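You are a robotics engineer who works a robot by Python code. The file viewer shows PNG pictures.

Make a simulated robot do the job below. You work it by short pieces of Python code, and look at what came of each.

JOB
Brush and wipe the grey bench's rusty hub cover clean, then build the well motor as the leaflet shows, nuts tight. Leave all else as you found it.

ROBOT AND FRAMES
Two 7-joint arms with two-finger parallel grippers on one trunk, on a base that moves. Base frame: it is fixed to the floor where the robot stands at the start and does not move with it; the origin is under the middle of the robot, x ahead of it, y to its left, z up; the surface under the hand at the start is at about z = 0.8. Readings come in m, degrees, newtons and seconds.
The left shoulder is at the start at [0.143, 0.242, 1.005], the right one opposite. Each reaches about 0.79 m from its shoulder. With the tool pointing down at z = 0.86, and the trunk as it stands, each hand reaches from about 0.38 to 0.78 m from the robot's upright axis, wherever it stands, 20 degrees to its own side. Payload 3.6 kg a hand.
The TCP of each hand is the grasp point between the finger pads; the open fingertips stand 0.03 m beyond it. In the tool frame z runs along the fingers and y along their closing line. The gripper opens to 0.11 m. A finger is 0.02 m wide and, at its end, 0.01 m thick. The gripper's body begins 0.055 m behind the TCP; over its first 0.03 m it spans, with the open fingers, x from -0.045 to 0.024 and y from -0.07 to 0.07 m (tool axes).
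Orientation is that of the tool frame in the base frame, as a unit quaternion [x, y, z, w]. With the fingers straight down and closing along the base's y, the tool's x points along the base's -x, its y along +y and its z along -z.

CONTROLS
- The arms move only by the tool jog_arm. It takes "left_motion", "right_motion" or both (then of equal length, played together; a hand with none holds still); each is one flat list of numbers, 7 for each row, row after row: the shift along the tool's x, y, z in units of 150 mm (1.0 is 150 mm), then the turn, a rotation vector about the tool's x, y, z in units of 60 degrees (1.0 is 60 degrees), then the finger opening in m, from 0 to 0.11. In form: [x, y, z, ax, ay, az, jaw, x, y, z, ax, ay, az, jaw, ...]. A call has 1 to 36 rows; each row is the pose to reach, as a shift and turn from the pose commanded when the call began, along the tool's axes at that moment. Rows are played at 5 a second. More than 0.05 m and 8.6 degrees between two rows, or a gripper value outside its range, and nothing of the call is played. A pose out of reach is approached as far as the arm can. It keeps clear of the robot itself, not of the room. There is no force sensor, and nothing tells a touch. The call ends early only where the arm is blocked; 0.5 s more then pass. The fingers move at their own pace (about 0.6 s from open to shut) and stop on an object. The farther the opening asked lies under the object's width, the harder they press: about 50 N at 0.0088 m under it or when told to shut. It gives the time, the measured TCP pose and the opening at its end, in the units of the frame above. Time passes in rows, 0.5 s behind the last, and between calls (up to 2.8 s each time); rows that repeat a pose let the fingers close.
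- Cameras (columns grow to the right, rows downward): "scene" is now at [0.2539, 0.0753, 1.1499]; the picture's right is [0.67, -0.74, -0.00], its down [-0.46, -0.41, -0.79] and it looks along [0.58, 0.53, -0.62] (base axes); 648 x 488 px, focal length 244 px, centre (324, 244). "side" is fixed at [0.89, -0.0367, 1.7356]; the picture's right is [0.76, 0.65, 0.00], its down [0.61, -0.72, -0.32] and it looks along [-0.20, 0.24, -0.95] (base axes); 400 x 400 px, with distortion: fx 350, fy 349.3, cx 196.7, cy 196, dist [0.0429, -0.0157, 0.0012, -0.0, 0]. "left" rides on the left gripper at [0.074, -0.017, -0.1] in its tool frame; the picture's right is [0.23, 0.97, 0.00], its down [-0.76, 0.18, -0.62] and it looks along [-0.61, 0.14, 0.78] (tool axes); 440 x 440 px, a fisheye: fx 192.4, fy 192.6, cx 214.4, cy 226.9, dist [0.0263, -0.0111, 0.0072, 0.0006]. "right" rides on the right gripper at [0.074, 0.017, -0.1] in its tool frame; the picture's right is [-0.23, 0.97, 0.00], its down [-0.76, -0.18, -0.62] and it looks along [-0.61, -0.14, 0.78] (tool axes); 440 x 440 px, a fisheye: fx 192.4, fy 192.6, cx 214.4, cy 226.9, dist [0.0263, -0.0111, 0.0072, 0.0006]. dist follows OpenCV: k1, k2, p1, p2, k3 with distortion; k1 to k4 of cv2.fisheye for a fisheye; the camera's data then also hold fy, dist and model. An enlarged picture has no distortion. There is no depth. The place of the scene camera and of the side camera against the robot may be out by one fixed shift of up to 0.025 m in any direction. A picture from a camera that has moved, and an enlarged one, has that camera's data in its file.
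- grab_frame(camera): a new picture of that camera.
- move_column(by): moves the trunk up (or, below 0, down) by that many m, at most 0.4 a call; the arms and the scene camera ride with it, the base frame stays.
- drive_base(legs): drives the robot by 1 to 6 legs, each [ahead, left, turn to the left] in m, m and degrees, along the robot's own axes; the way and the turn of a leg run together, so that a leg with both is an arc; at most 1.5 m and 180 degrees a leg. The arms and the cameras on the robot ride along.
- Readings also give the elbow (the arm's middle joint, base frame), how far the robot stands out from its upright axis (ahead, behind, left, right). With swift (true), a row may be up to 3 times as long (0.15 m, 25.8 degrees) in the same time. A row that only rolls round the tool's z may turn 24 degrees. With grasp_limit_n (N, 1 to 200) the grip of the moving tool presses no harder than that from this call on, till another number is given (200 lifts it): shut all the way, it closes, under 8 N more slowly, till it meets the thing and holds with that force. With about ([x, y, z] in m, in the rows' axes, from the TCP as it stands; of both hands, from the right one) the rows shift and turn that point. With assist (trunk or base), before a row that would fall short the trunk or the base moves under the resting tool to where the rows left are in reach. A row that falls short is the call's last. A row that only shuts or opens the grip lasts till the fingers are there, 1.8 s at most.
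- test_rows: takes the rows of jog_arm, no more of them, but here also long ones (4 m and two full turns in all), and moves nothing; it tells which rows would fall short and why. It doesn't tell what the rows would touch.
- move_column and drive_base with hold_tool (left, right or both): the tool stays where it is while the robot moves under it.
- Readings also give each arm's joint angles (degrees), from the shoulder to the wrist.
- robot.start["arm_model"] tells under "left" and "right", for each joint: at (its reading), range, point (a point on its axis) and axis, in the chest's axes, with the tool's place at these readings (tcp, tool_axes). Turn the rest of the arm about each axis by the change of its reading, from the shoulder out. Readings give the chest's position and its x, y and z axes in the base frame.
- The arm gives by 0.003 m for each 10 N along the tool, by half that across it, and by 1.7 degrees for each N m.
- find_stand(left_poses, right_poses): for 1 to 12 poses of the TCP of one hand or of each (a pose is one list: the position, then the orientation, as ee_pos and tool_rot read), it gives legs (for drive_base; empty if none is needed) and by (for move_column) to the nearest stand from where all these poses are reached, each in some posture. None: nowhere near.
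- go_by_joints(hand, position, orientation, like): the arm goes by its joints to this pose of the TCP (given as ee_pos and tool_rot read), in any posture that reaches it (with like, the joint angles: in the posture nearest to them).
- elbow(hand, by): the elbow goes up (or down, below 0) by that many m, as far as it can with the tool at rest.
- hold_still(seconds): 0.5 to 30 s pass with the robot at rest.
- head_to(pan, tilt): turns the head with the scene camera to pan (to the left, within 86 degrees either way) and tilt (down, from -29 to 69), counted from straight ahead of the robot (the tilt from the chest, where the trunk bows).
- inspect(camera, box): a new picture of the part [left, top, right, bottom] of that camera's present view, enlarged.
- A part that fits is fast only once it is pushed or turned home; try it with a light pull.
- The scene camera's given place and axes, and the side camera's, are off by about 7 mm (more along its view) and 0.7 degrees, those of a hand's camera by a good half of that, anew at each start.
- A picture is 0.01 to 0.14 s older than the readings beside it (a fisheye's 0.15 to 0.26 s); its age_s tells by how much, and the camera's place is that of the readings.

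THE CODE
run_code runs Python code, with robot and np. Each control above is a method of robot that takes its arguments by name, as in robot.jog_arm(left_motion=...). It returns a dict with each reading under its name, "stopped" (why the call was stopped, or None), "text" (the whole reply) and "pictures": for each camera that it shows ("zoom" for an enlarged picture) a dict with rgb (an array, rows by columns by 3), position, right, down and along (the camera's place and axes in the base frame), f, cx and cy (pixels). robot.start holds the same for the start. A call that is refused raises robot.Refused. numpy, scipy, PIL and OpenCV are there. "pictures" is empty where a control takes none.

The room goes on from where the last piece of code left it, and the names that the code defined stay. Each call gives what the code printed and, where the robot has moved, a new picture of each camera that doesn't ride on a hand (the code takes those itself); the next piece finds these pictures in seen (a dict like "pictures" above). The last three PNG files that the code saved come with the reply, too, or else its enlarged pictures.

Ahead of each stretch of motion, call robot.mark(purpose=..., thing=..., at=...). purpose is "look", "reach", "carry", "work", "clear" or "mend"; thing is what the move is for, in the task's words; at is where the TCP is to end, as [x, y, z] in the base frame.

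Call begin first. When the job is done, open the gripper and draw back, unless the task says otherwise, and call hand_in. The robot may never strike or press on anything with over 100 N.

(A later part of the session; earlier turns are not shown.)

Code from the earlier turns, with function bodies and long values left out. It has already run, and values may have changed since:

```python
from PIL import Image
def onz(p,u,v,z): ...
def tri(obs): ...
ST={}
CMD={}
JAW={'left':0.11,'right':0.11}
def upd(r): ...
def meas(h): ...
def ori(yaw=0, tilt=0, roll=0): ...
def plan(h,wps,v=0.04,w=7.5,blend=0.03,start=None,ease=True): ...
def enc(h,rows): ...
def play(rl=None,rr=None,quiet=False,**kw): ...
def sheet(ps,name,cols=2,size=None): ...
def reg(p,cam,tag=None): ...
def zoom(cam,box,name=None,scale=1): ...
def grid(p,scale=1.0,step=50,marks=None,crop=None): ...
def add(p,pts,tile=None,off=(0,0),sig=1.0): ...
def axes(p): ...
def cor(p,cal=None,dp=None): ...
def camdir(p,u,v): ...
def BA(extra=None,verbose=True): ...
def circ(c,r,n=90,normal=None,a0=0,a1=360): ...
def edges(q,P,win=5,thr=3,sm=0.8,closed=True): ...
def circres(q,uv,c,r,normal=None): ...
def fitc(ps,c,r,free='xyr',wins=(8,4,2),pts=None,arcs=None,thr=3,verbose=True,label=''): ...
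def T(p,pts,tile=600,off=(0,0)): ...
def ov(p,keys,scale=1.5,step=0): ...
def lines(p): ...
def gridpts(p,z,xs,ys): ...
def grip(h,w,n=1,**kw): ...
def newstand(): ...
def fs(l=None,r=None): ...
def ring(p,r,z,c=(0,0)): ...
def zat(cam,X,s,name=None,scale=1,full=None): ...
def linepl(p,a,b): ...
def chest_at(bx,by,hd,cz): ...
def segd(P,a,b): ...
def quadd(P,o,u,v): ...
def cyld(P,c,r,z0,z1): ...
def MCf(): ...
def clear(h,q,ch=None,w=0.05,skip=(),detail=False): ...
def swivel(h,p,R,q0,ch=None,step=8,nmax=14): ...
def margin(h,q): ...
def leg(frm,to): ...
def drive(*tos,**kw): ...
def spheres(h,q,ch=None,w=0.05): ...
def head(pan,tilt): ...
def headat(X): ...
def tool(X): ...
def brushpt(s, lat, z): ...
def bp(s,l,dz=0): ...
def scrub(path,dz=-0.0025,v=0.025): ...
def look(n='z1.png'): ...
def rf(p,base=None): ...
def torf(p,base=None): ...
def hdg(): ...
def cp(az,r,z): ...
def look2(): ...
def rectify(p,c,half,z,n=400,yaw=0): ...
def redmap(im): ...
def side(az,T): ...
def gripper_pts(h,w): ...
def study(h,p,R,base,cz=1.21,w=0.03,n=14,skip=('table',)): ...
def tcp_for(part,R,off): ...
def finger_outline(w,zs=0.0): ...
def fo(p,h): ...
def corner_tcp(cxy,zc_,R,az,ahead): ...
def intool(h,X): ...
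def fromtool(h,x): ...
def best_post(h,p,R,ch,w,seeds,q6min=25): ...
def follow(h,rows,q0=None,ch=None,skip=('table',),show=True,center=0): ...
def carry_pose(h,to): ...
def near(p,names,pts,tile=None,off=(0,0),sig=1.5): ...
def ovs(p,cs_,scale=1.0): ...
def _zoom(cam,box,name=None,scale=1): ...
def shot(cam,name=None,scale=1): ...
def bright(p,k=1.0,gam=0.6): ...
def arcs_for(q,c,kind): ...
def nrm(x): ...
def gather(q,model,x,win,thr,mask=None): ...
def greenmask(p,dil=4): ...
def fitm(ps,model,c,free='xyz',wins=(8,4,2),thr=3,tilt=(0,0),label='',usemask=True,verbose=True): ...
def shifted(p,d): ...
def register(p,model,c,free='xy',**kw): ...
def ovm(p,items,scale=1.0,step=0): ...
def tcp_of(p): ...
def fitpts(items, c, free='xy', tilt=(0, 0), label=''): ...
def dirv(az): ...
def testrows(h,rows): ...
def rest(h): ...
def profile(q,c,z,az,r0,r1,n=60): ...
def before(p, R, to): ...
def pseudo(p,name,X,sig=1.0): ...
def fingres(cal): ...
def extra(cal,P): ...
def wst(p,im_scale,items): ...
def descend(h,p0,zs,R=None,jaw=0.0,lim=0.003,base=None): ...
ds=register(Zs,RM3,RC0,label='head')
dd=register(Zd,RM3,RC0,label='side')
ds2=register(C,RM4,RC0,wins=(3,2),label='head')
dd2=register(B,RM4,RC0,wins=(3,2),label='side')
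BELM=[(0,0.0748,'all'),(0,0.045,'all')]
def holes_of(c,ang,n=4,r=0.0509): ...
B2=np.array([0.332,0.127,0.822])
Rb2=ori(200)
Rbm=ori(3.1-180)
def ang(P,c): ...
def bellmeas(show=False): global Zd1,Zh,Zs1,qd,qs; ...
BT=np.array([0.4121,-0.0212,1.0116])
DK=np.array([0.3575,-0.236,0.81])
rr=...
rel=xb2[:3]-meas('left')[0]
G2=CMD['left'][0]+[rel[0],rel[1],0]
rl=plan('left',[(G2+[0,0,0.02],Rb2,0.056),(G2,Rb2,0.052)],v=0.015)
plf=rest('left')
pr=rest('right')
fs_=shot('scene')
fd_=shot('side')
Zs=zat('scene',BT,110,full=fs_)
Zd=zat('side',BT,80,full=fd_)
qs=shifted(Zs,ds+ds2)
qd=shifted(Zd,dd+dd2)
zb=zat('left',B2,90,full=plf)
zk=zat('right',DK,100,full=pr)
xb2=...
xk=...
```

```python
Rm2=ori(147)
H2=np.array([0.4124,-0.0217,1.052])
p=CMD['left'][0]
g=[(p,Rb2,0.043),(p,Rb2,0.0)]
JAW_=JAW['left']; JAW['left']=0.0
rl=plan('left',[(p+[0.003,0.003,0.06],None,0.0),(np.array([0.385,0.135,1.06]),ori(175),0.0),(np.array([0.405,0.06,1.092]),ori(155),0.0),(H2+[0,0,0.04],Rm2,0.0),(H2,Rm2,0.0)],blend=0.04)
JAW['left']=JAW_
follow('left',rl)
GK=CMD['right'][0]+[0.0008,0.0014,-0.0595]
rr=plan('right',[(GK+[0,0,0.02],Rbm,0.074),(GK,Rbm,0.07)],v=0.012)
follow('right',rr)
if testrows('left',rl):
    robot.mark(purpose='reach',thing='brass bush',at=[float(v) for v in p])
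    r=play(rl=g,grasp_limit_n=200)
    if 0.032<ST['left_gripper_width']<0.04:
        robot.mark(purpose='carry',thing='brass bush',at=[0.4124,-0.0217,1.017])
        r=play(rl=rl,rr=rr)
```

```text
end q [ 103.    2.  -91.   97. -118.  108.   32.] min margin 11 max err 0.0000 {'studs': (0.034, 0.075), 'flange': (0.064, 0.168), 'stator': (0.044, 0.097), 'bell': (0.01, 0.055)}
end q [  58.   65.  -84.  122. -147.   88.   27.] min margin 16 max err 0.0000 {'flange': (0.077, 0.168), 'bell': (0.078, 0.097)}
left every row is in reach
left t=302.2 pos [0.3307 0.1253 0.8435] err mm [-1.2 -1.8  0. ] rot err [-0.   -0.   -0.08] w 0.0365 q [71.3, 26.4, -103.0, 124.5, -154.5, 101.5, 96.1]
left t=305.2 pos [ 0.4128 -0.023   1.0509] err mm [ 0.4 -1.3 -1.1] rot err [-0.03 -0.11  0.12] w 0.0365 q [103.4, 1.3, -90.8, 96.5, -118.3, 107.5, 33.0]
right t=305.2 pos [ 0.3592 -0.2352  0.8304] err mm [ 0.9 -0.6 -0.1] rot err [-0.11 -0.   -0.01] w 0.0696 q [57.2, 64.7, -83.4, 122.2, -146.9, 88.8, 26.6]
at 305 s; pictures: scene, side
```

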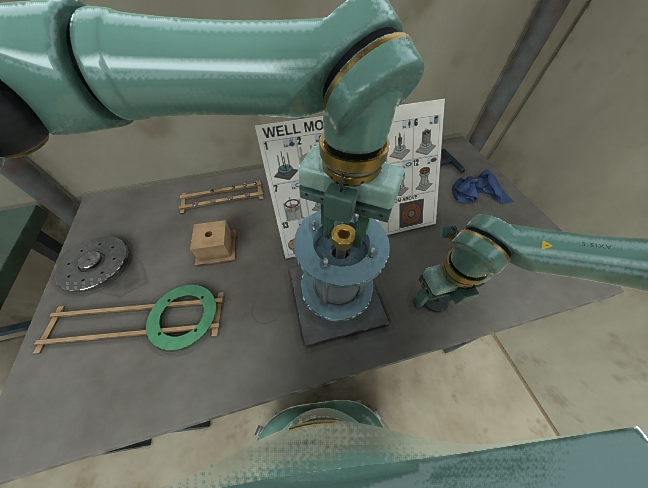

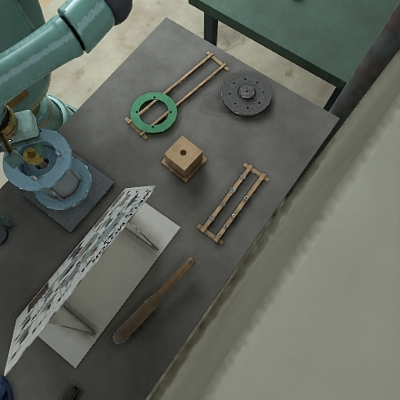

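```python
plf=rest('left'); pr=rest('right')
c0=fromtool('left',[-0.0005,0,0.022])
Zs=zat('scene',c0-[0,0,0.01],60); Zd=zat('side',c0-[0,0,0.01],45); zb=zat('left',c0,90,full=plf); zk=zat('right',xk[:3],130,full=pr)
qs=shifted(Zs,ds+ds2); qd=shifted(Zd,dd+dd2)
sheet([Zs,Zd,zb,zk],'s1.png',cols=2,size=900)
```

```text
left at rest [ 0.4129 -0.0227  1.0518] err mm [ 0.5 -1.  -0.2] rot [ 0.06 -0.05  0.23]
right at rest [ 0.3583 -0.2359  0.83  ] err mm [-0.  -1.3 -0.5] rot [-0.06  0.08 -0.16]
at 305 s; pictures: s1.png
```

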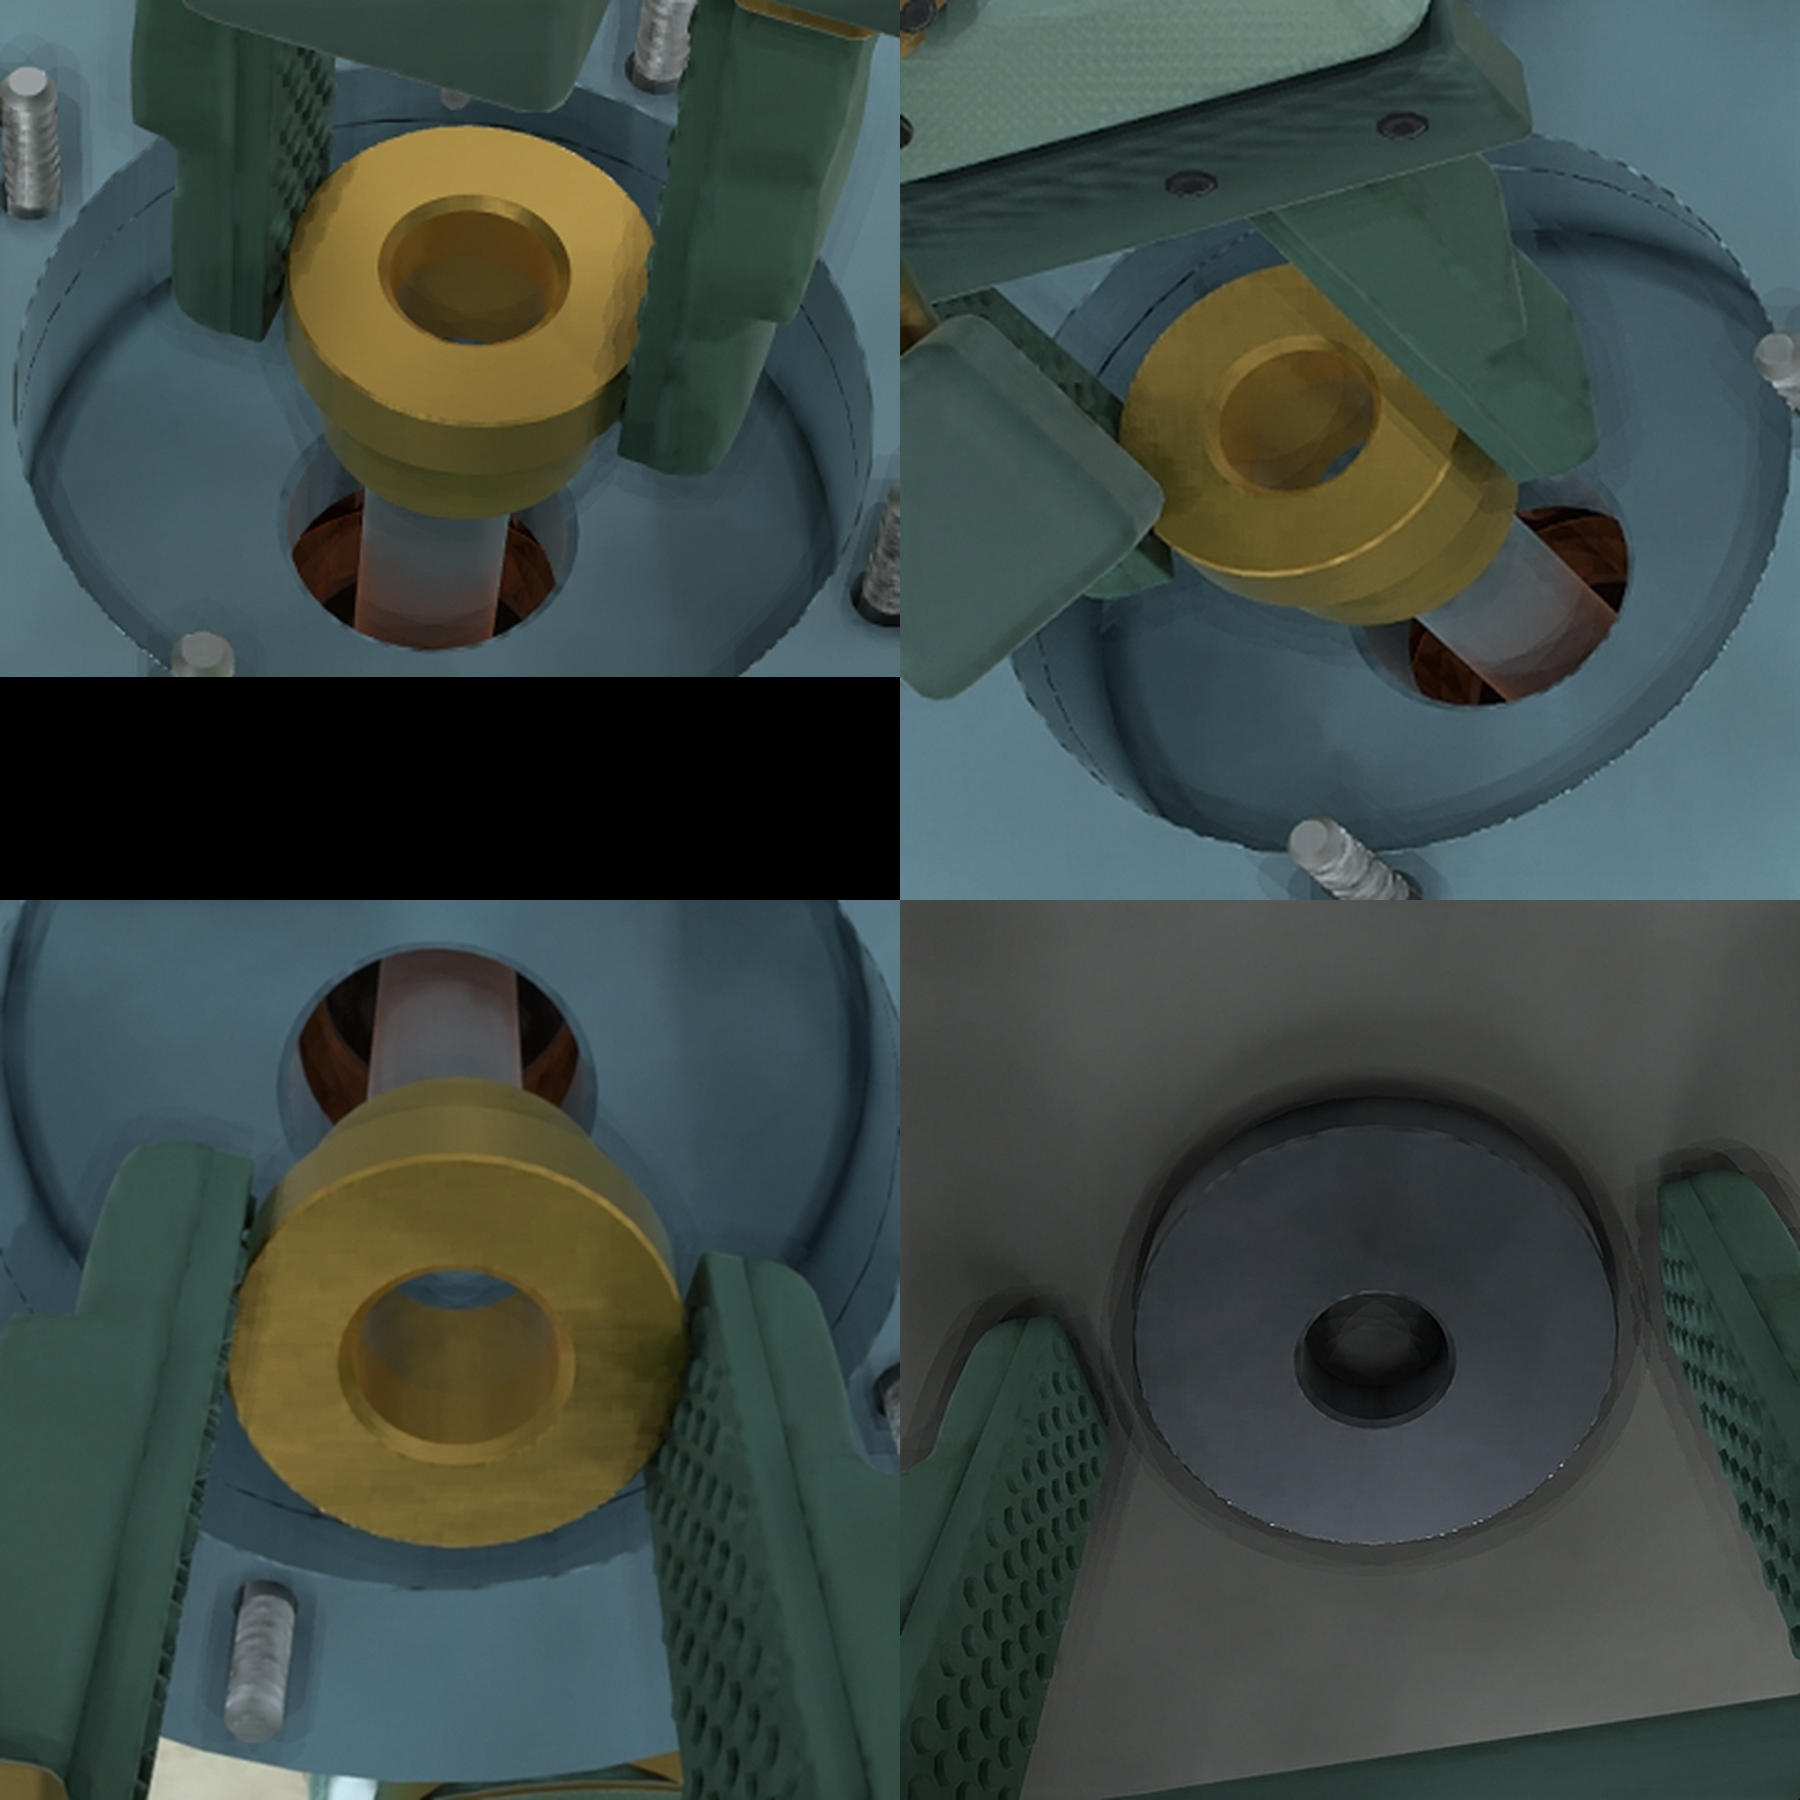

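```python
STUD={'FL':np.array([0.4462,0.0164,1.0303]),'FR':np.array([0.4499,-0.0552,1.0303]),'NL':np.array([0.3746,0.0125,1.0303]),'NR':np.array([0.3783,-0.0592,1.0303])}
def regstud(Z,pts,tile,off=(0,0),base=None):
    q=shifted(Z,np.zeros(3)); d=np.mean([STUD[k]-onz(q,*T(Z,[uv],tile,off)[0],1.0303) for k,uv in pts.items()],0)
    print('reg',Z['cam'],np.round(d*1000,2),[np.round((STUD[k]-onz(q,*T(Z,[uv],tile,off)[0],1.0303)-d)[:2]*1000,2) for k,uv in pts.items()]); return shifted(Z,d)
qs=regstud(Zs,{'NL':(203,650),'FL':(28,82)},900); qd=regstud(Zd,{'FR':(1312,838),'FL':(1772,355)},900,(900,0))
xb2=fitpts([(qs,0,0.0095,T(Zs,[(378,268),(571,270),(472,194),(474,346)],900)),(qs,0,0.0186,T(Zs,[(289,268),(465,125),(470,424)],900)),
 (qd,0,0.0095,T(Zd,[(1206,420),(1382,400),(1305,335),(1285,492)],900,(900,0))),(qd,0,0.0186,T(Zd,[(1120,440),(1280,574),(1420,505),(1270,266)],900,(900,0)))],c0,'xyz',label='bush ext')
print(intool('left',xb2[:3]))
xh=fitpts([(zb,0,0.0095,T(zb,[(338,1363),(576,1363),(457,1263),(457,1465)],900,(0,900))),(zb,0,0.0188,T(zb,[(229,1350),(686,1345),(457,1548),(457,1152)],900,(0,900)))],xb2[:3],'xy',label='bush hand')
xo2=fitpts([(zb,0,0.0157,T(zb,[(277,1085),(597,1090),(437,940),(315,992),(560,992)],900,(0,900)))],[0.4123,-0.0213,0.9865],'xy',label='bore hand')
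xk2=fitpts([(zk,0,0.028,T(zk,[(1135,1335),(1617,1335),(1376,1544),(1376,1124),(1228,1500),(1560,1468)],900,(900,900))),(zk,0,0.0093,T(zk,[(1294,1360),(1456,1360),(1376,1290),(1376,1429)],900,(900,900)))],xk[:3],'xyz',label='disc')
print(intool('right',xk2[:3]))
```

```text
reg scene [-0.86  0.6   0.  ] [array([ 0.07, -0.02]), array([-0.07,  0.02])]
reg side [-0.46  0.65  0.  ] [array([-0.11, -0.39]), array([0.11, 0.39])]
bush ext [ 0.4119 -0.0229  1.0319] [0. 0.] res [-0.4 -2.3 -1.1  0.   0.8 -1.  -2.   1.1 -1.8 -1.3  1.7  0.4 -0.7 -1.3 -1.1]
[-0.0007  0.0007  0.0198]
bush hand [ 0.4133 -0.0228  1.0319] [0. 0.] res [-1.1 -0.7 -0.4 -1.5  2.1  1.7  0.1 -1.1]
bore hand [ 0.4167 -0.0218  0.9865] [0. 0.] res [-1.3 -0.8  0.7 -0.1 -0.8]
disc [ 0.3575 -0.2371  0.8079] [0. 0.] res [ 0.7  0.6 -0.3 -1.   0.8  0.  -0.8 -0.3  0.2 -1.3]
[-0.0009  0.0011  0.0221]
at 305 s; pictures: none, as the robot has not moved
```

```python
zw=zat('left',[0.412,-0.021,1.005],200,full=plf)
xw=fitm([zw],BELM,[0.4122,-0.0211,1.0114],'xyz',label='bell in hand cam')
print(onz(cor(zb),*T(zb,[(254,1718)],900,(0,900))[0],1.0303),STUD['NL'])
d=np.array([0.4122,-0.0211,1.0114])-xw[:3]; qh=shifted(zb,d); print(d)
xo2=fitpts([(qh,0,0.016,T(zb,[(277,1085),(597,1090),(437,940),(315,992),(560,992)],900,(0,900))),(qs,0,0.016,T(Zs,[(278,525),(579,535),(428,653),(320,612),(540,612)],900)),(qd,0,0.016,T(Zd,[(1632,570),(1470,709),(1580,662),(1375,672)],900,(900,0)))],[0.4123,-0.0213,0.9865],'xyz',label='bore')
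xh=fitpts([(qh,0,0.0095,T(zb,[(338,1363),(576,1363),(457,1263),(457,1465)],900,(0,900))),(qh,0,0.0188,T(zb,[(229,1350),(686,1345),(457,1548),(457,1152)],900,(0,900)))],xb2[:3],'xy',label='bush hand')
im=ovm(zw,[(BELM,xw,'red'),([(0,0.016,'all')],xo2[:3]-d,'yellow')],scale=1000/440); Image.fromarray(np.asarray(im)).save('z1.png')
```

```text
bell in hand cam c [ 0.4131 -0.0202  1.0048]  n [[88, 91]] med 0.37 inl 0.85
[0.3816 0.0096 1.0303] [0.3746 0.0125 1.0303]
[-0.0009 -0.0009  0.0066]
bore [ 0.4123 -0.0212  0.9843] [0. 0.] res [-3.1 -3.7 -0.4 -1.2 -2.8 -4.3 -4.8 -0.  -1.8  0.2 -1.6  1.2  2.1 -0.3]
bush hand [ 0.4086 -0.0223  1.0319] [0. 0.] res [-3.9 -3.6 -1.7 -4.9 -3.5 -4.  -5.1 -5.3]
at 305 s; pictures: z1.png
```

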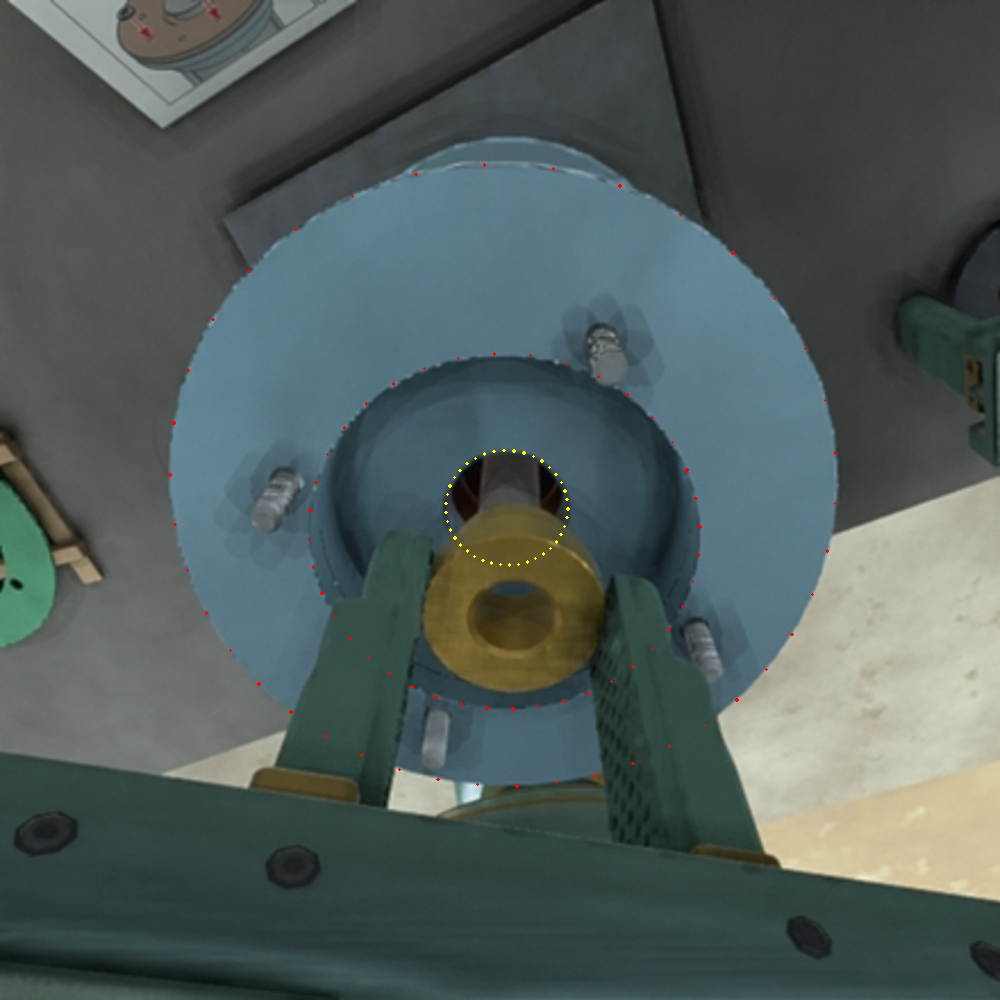

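```python
print(plf.get('age_s'),zb.get('age_s'),Zs.get('age_s'),Zd.get('age_s'))
r=robot.hold_still(seconds=0.5); upd(r)
plf=rest('left'); pr=rest('right')
zw=zat('left',[0.412,-0.021,1.005],200,full=plf)
xw=fitm([zw],BELM,[0.4122,-0.0211,1.0114],'xyz',label='bell in hand cam')
c0=fromtool('left',[-0.0005,0,0.022])
Zs=zat('scene',c0-[0,0,0.01],70); Zd=zat('side',c0-[0,0,0.01],50); zb=zat('left',c0,90,full=plf); zk=zat('right',xk[:3],130,full=pr)
sheet([Zs,Zd,zb,zk],'s1.png',cols=2,size=900)
```

```text
0.178 0.178 0.014 0.103
left at rest [ 0.4127 -0.0224  1.0519] err mm [ 0.3 -0.7 -0.1] rot [ 0.04 -0.03  0.29]
right at rest [ 0.3582 -0.236   0.83  ] err mm [-0.1 -1.4 -0.5] rot [-0.06  0.08 -0.16]
bell in hand cam c [ 0.4129 -0.0203  1.0111]  n [[89, 92]] med 0.40 inl 0.85
at 306 s; pictures: scene, side, s1.png
```

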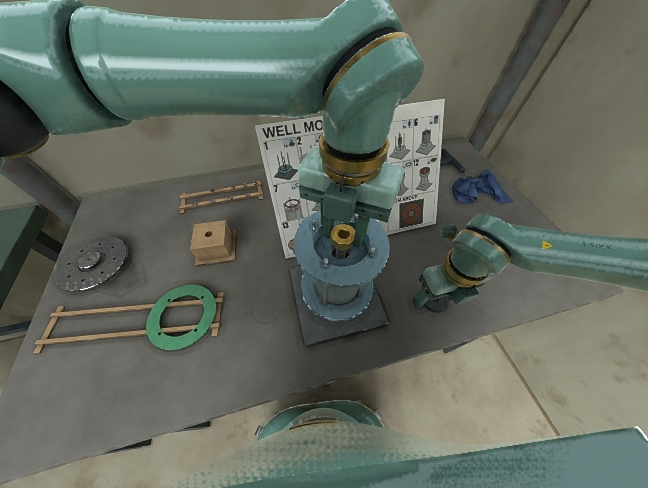

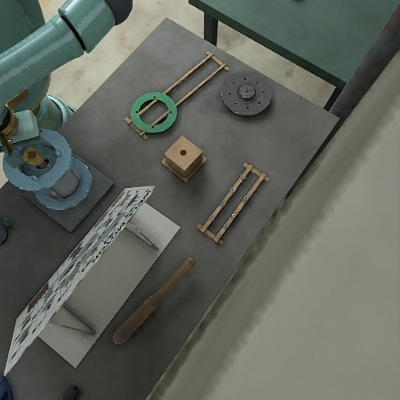

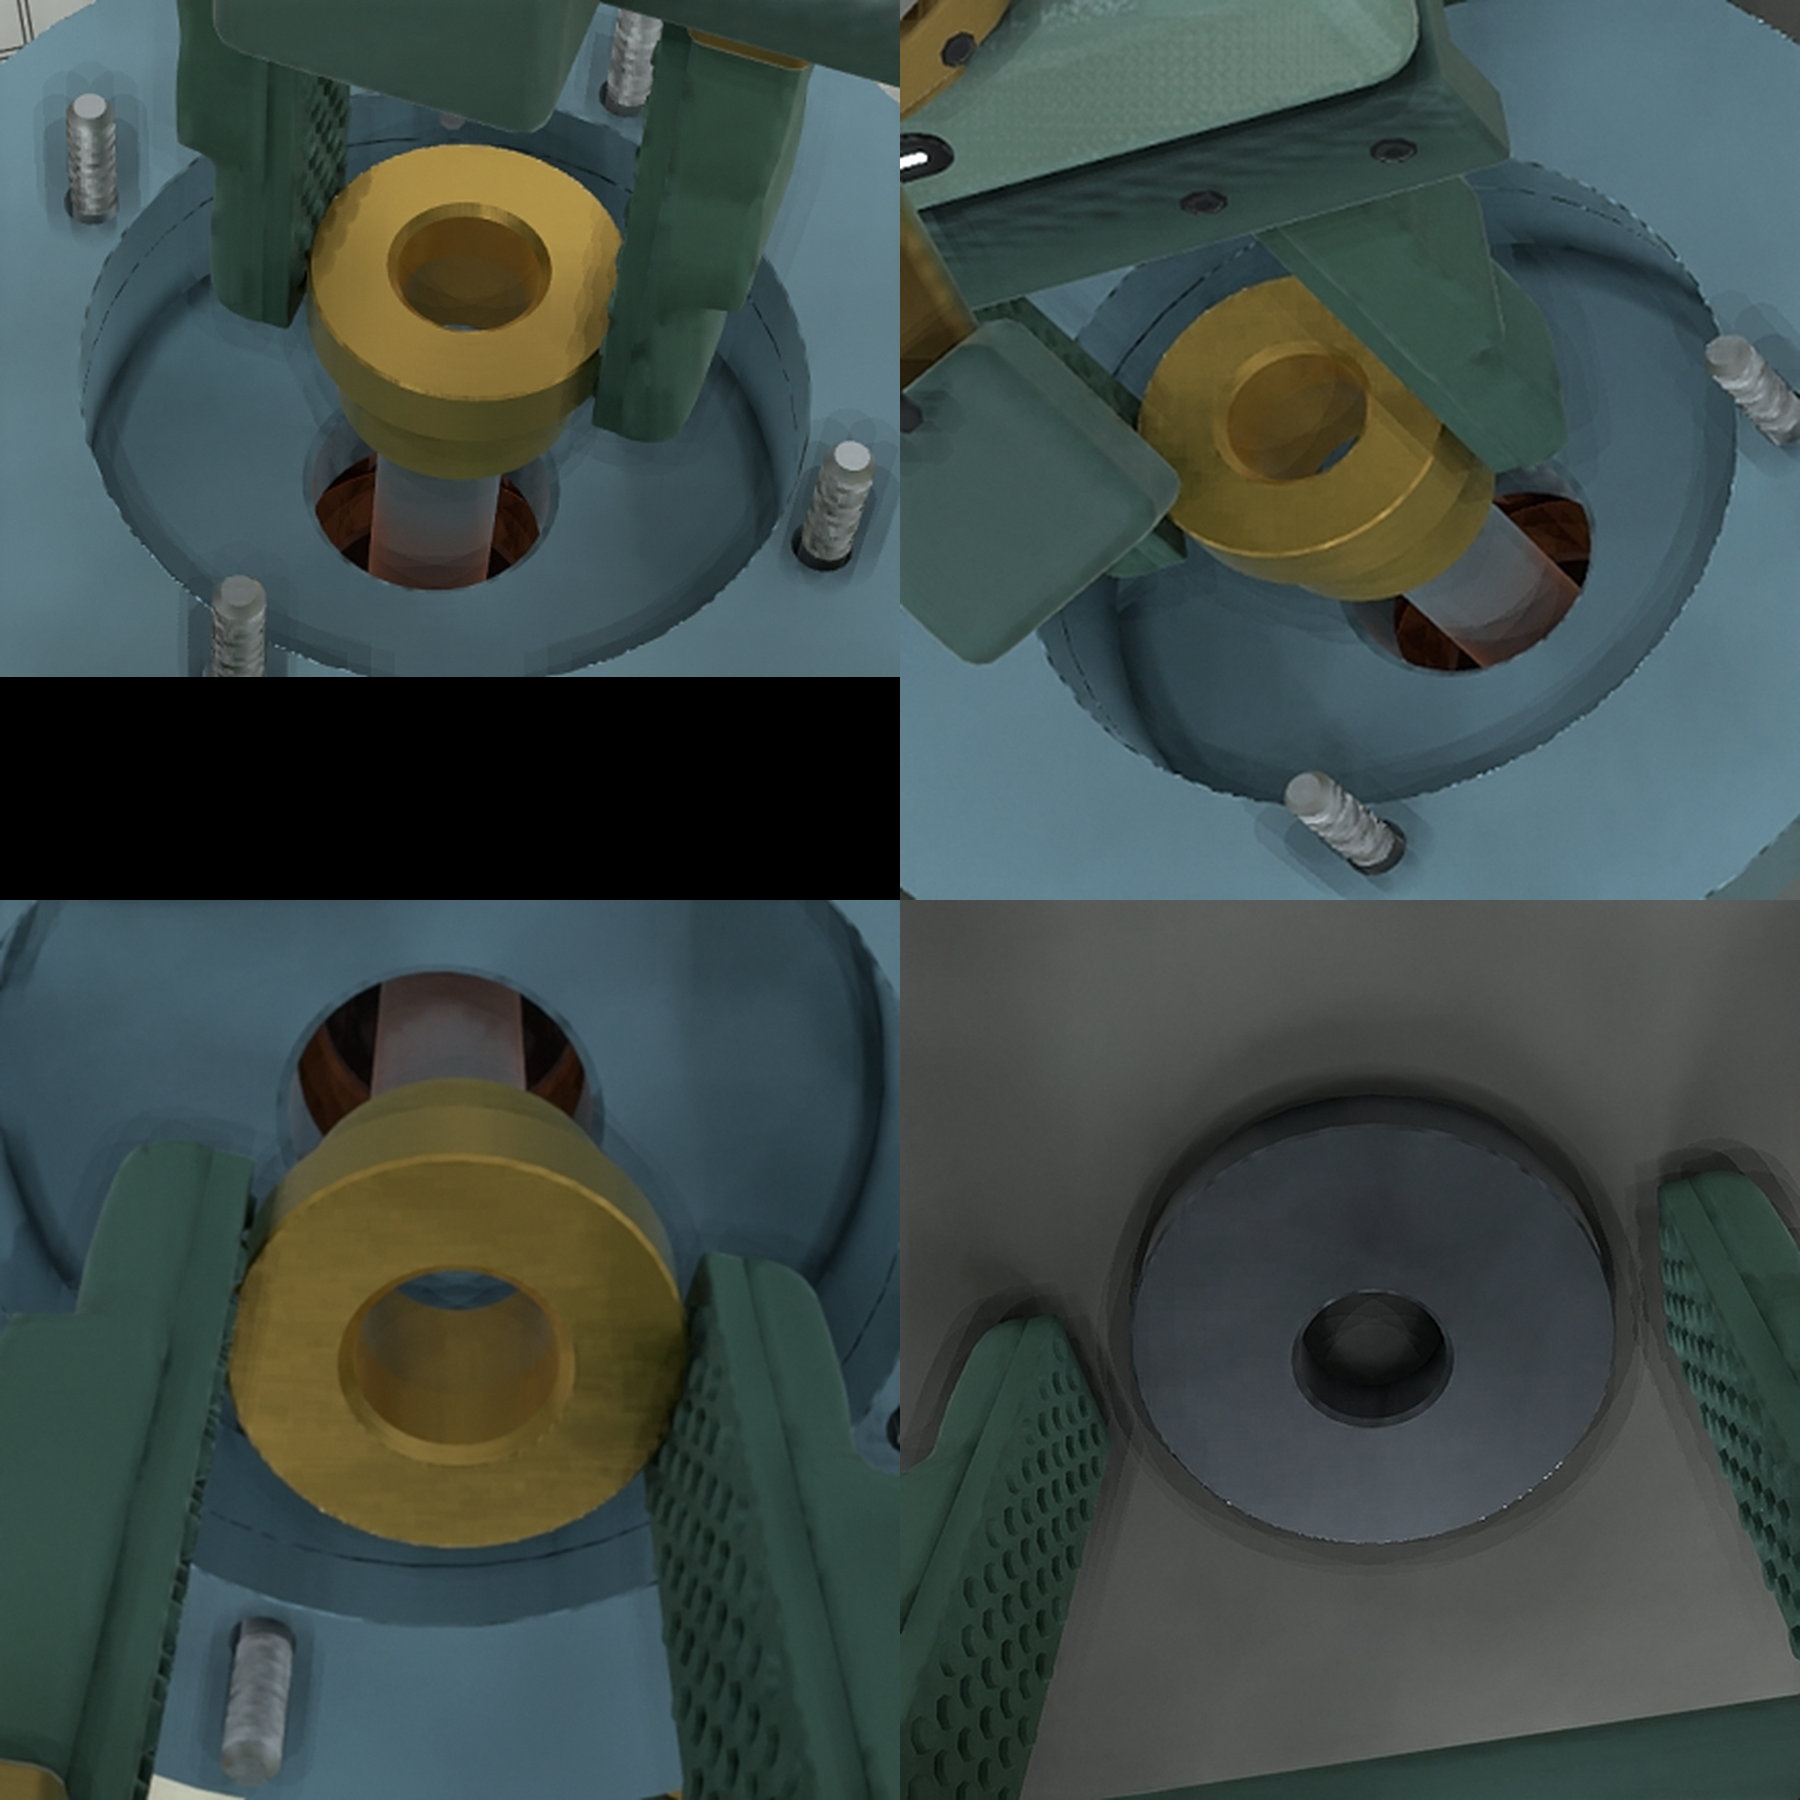

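```python
qs=regstud(Zs,{'NL':(238,592),'FL':(90,106),'NR':(852,456)},900); qd=regstud(Zd,{'FR':(1305,793),'FL':(1726,356)},900,(900,0))
xb2=fitpts([(qs,0,0.0095,T(Zs,[(387,266),(552,268),(468,202),(469,332)],900)),(qs,0,0.0186,T(Zs,[(311,266),(462,143),(466,399)],900)),
 (qd,0,0.0095,T(Zd,[(1214,420),(1370,400),(1303,341),(1285,481)],900,(900,0))),(qd,0,0.0186,T(Zd,[(1138,435),(1280,555),(1410,492),(1275,279)],900,(900,0)))],c0,'xyz',label='bush ext')
print(intool('left',xb2[:3]))
d=np.array([0.4122,-0.0211,1.0114])-xw[:3]; qh=shifted(zb,d); print(d)
xh=fitpts([(qh,0,0.0095,T(zb,[(338,1363),(576,1363),(457,1263),(457,1465)],900,(0,900))),(qh,0,0.0188,T(zb,[(229,1350),(686,1345),(457,1548),(457,1152)],900,(0,900)))],xb2[:3],'xy',label='bush hand')
```

```text
reg scene [-0.88  0.57  0.  ] [array([ 0.2 , -0.16]), array([-0.18,  0.05]), array([-0.01,  0.12])]
reg side [-0.64  0.59  0.  ] [array([ 0.11, -0.02]), array([-0.11,  0.02])]
bush ext [ 0.4121 -0.0228  1.0317] [0. 0.] res [-0.6 -2.1 -1.2 -0.1  0.3 -1.2 -2.3  0.6 -0.1 -0.7  1.8  0.5 -0.5 -1.6 -0.3]
[-0.0003  0.0007  0.0202]
[-0.0007 -0.0008  0.0003]
bush hand [ 0.4121 -0.0232  1.0317] [0. 0.] res [-1.4 -1.  -0.5 -1.9  1.5  1.1 -0.4 -1.5]
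at 306 s; pictures: none, as the robot has not moved
```

```python
p=CMD['left'][0]+[0.0003,0.0012,0]
ok=descend('left',p,[(-0.002,-0.006,-0.010,-0.015),(-0.020,-0.025,-0.030),(-0.034,-0.037,-0.039)],R=Rm2,jaw=0.0,lim=0.003,base=-0.0005)
print(ok)
```

```text
left t=307.0 pos [ 0.4134 -0.0201  1.0354] err mm [ 0.7  0.4 -1.6] rot err [-0.14 -0.08  0.12] w 0.0365 q [101.7, 1.7, -92.0, 97.1, -119.3, 106.0, 33.8]
left t=308.0 pos [ 0.4125 -0.0209  1.0197] err mm [-0.2 -0.4 -2.3] rot err [-0.03 -0.11  0.12] w 0.0365 q [100.1, 1.5, -93.2, 96.9, -120.4, 104.7, 34.6]
left t=308.8 pos [ 0.4122 -0.022   1.0154] err mm [-0.5 -1.5  2.4] rot err [-0.03 -0.11  0.12] w 0.0365 q [99.6, 1.5, -93.6, 96.9, -120.8, 104.2, 34.8]
True
at 309 s; pictures: scene, side
```

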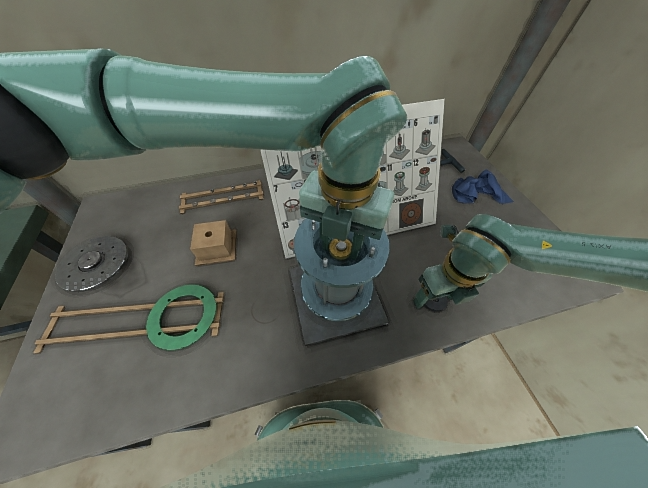

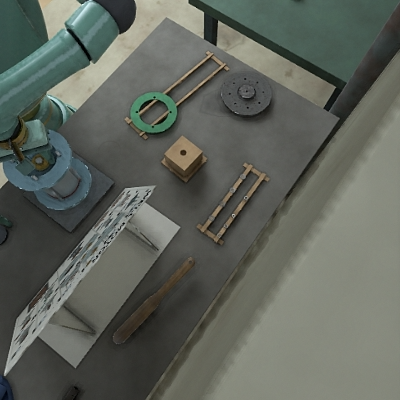

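```python
Zs0=zat('scene',[0.4123,-0.0213,0.995],50)
p=CMD['left'][0]+[0,0,0.0025]
pk=CMD['right'][0]
robot.mark(purpose='clear',thing='brass bush',at=[float(v) for v in p])
r=play(rl=[(p,Rm2,0.046)]*4,rr=[(pk,Rbm,0.062),(pk,Rbm,0.0),(pk,Rbm,0.0),(pk,Rbm,0.0)],grasp_limit_n=200)
Zs=zat('scene',[0.4123,-0.0213,0.995],50)
plf=rest('left'); zb=zat('left',[0.4123,-0.0213,0.995],90,full=plf)
pr=rest('right'); zk=zat('right',xk[:3],130,full=pr)
sheet([Zs0,Zs,zb,zk],'s1.png',cols=2,size=900)
```

```text
left t=309.9 pos [ 0.4124 -0.0224  1.0154] err mm [-0.3 -1.9 -0.1] rot err [-0.03 -0.11  0.12] w 0.0466 q [99.6, 1.4, -93.5, 96.9, -120.8, 104.2, 34.9]
right t=309.9 pos [ 0.3594 -0.2354  0.8303] err mm [ 1.1 -0.8 -0.2] rot err [-0.12  0.11 -0.12] w 0.0538 q [57.2, 64.7, -83.4, 122.1, -146.8, 88.8, 26.6]
left at rest [ 0.4135 -0.0219  1.017 ] err mm [ 0.8 -1.4  1.5] rot [-0.11 -0.07  0.32]
right at rest [ 0.3585 -0.2361  0.8298] err mm [ 0.2 -1.5 -0.7] rot [-0.06  0.1  -0.15]
at 310 s; pictures: scene, side, s1.png
```

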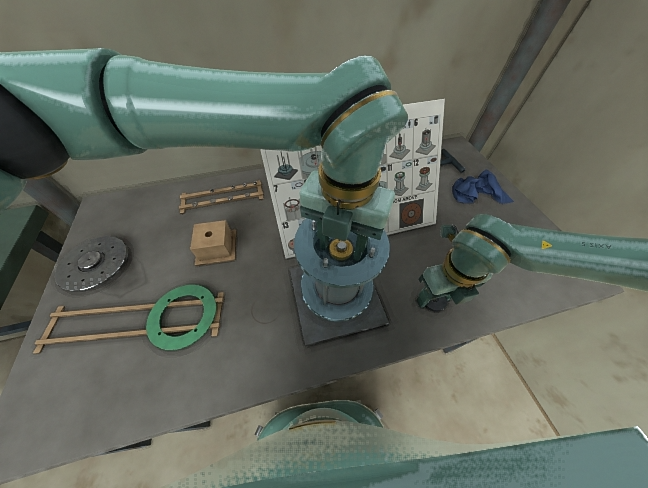

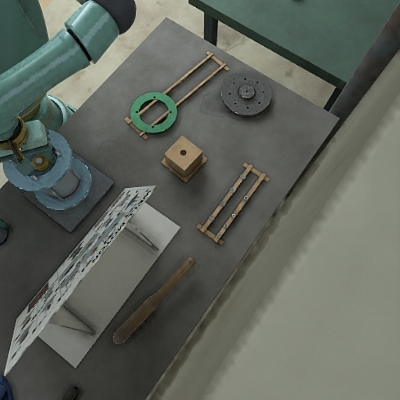

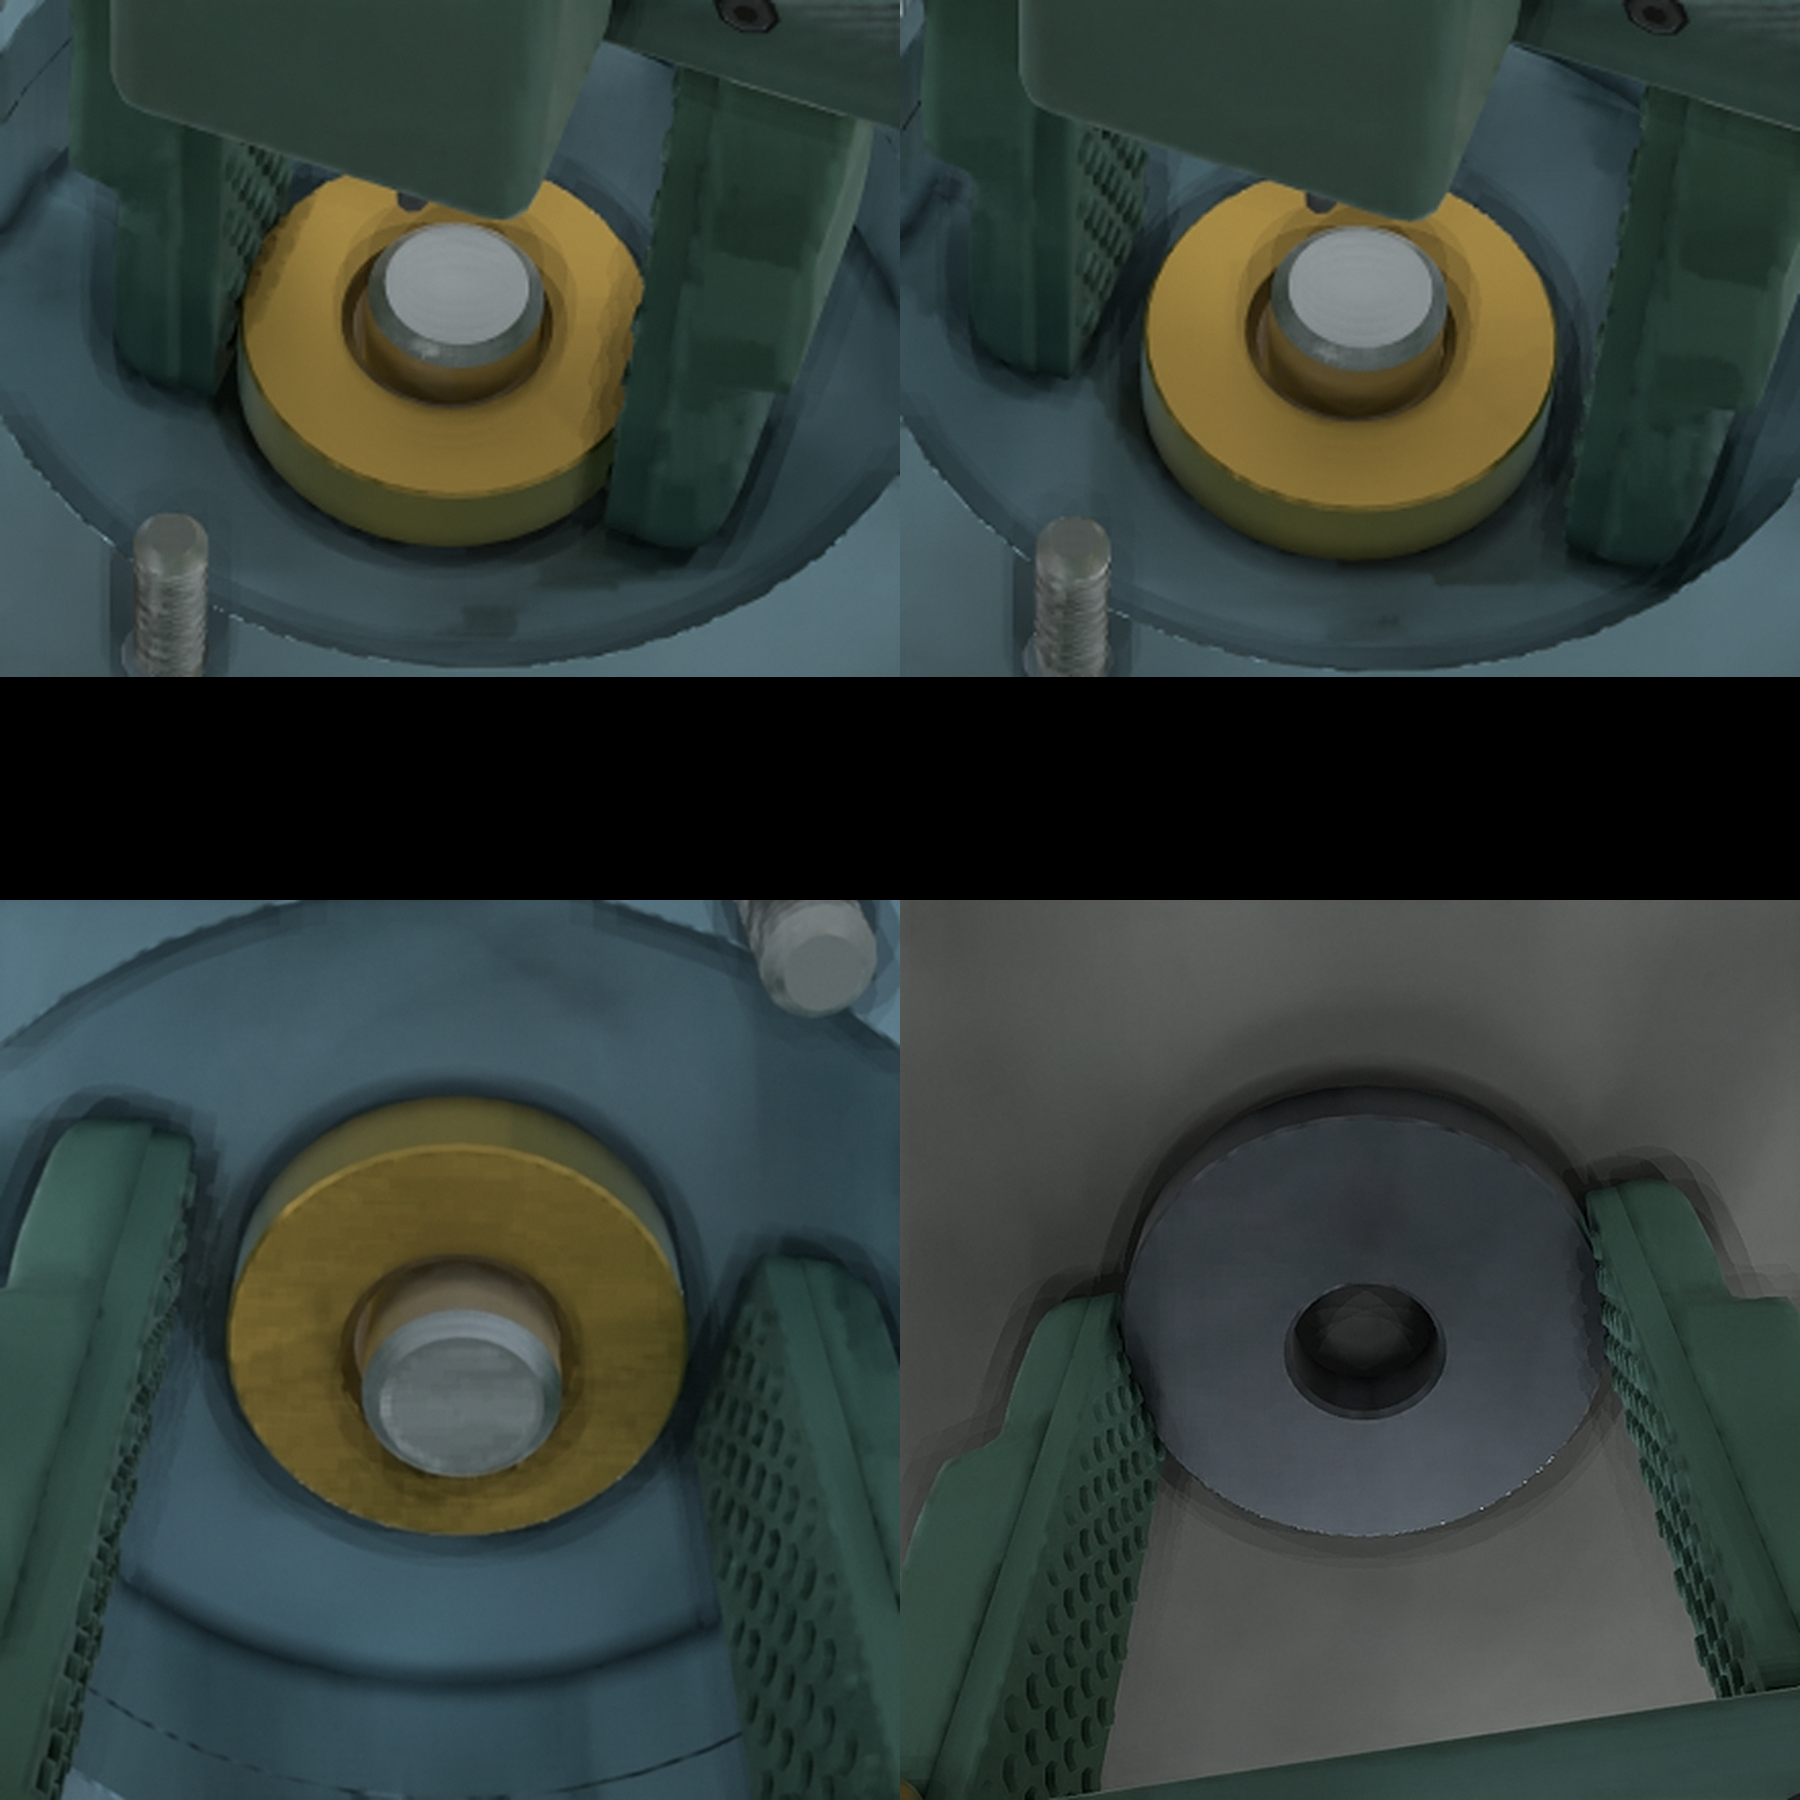

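```python
xk2=fitpts([(zk,0,0.028,T(zk,[(1365,1536),(1365,1114),(1220,1488),(1540,1470),(1200,1180),(1540,1185)],900,(900,900))),(zk,0,0.0093,T(zk,[(1284,1352),(1446,1352),(1365,1281),(1365,1420)],900,(900,900)))],xk[:3],'xyz',label='disc')
offK=intool('right',xk2[:3]); print(offK)
GG=np.array([0.4313,0.311,0.811])
Rg=ori(174); Rk=ori(-195)
p=CMD['left'][0]
rl=plan('left',[(p+[0,0,0.068],Rm2,0.046),(np.array([0.425,0.17,1.075]),ori(165),0.05),(GG*[1,1,0]+[0,0,0.885],Rg,0.05)],blend=0.04)
rl+=[rl[-1]]
HK=np.array([0.4124,-0.0219,1.037])-Rk.apply([offK[0],0,0])
pk=CMD['right'][0]
rr=plan('right',[(pk+[0.003,0,0.07],None,0.0),(np.array([0.39,-0.19,1.06]),ori(-187),0.0),(np.array([0.405,-0.10,1.08]),ori(-192),0.0),(HK+[0,0,0.04],Rk,0.0),(HK,Rk,0.0)],blend=0.04)
rr+=[rr[-1]]
follow('left',rl); follow('right',rr)
print(len(rl),len(rr))
for a_,b_ in zip(rl+[rl[-1]]*5,rr): print(np.round(a_[0],3),np.round(b_[0],3))
rl2=rl+[rl[-1]]*(len(rr)-len(rl))
print(robot.test_rows(left_motion=enc('left',rl2),right_motion=enc('right',rr))['text'])
```

```text
disc [ 0.3574 -0.2361  0.8069] [0. 0.] res [-0.9 -2.3  2.  -0.4  1.   1.5 -1.2 -0.3 -0.2 -1.2]
[-0.001  -0.0001  0.0229]
end q [  84.   62. -103.  124. -135.   88.   39.] min margin 16 max err 0.0000 {'studs': (0.009, 0.151), 'stator': (0.028, 0.2), 'bell': (-0.006, 0.166)}
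end q [  86.   25.  -75.  118. -142.  130.   53.] min margin 12 max err 0.0000 {'studs': (0.027, 0.126), 'stator': (0.029, 0.137), 'bell': (-0.005, 0.1)}
15 14
[ 0.413 -0.02   1.036] [ 0.359 -0.235  0.851]
[ 0.413 -0.017  1.071] [ 0.361 -0.234  0.888]
[0.415 0.009 1.082] [ 0.366 -0.228  0.925]
[0.417 0.047 1.081] [ 0.372 -0.218  0.96 ]
[0.419 0.085 1.079] [ 0.378 -0.208  0.996]
[0.422 0.123 1.077] [ 0.385 -0.198  1.031]
[0.424 0.158 1.071] [ 0.391 -0.178  1.057]
[0.426 0.187 1.051] [ 0.397 -0.147  1.07 ]
[0.427 0.21  1.021] [ 0.403 -0.11   1.077]
[0.428 0.233 0.991] [ 0.408 -0.074  1.079]
[0.429 0.255 0.96 ] [ 0.412 -0.037  1.077]
[0.43  0.278 0.929] [ 0.413 -0.022  1.054]
[0.431 0.301 0.899] [ 0.413 -0.022  1.037]
[0.431 0.311 0.885] [ 0.413 -0.022  1.037]
Traceback (most recent call last):
  File "code175", line 17, in <module>
    print(robot.test_rows(left_motion=enc('left',rl2),right_motion=enc('right',rr))['text'])
          ~~~~~~~~~~~~~~~^^^^^^^^^^^^^^^^^^^^^^^^^^^^^^^^^^^^^^^^^^^^^^^^^^^^^^^^^^
Refused: give rows for one hand, or as many for the one as for the other
at 310 s; pictures: none, as the robot has not moved
```

```python
rr=[(pk,Rbm,0.0)]+rr
t=robot.test_rows(left_motion=enc('left',rl),right_motion=enc('right',rr))['text']; print(t)
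if 'fall short' not in t:
    robot.mark(purpose='carry',thing='thrust disc',at=[0.4124,-0.0219,1.0245])
    r=play(rl=rl,rr=rr)
    plf=rest('left'); pr=rest('right')
    c0=fromtool('right',offK)
    Zs=zat('scene',c0,80); Zd=zat('side',c0,55); zk=zat('right',c0,170,full=pr); zg=zat('left',GG,230,full=plf)
    sheet([Zs,Zd,zk,zg],'s1.png',cols=2,size=900)
```

```text
every row is in reach
left t=313.1 pos [0.4316 0.3079 0.8858] err mm [ 0.3 -3.1  0.8] rot err [-0.11  0.12 -0.19] w 0.0505 q [82.9, 61.7, -101.3, 124.2, -135.4, 88.6, 38.6]
right t=313.1 pos [ 0.4125 -0.0222  1.038 ] err mm [-0.9 -0.   1. ] rot err [-0.11  0.01  0.3 ] w 0.0538 q [86.8, 25.4, -75.6, 118.0, -140.6, 129.7, 53.8]
left at rest [0.4322 0.3098 0.8864] err mm [ 0.9 -1.2  1.4] rot [-0.25  0.09 -0.14]
right at rest [ 0.4132 -0.0224  1.0378] err mm [-0.2 -0.3  0.8] rot [-0.11  0.03  0.16]
at 313 s; pictures: scene, side, s1.png
```

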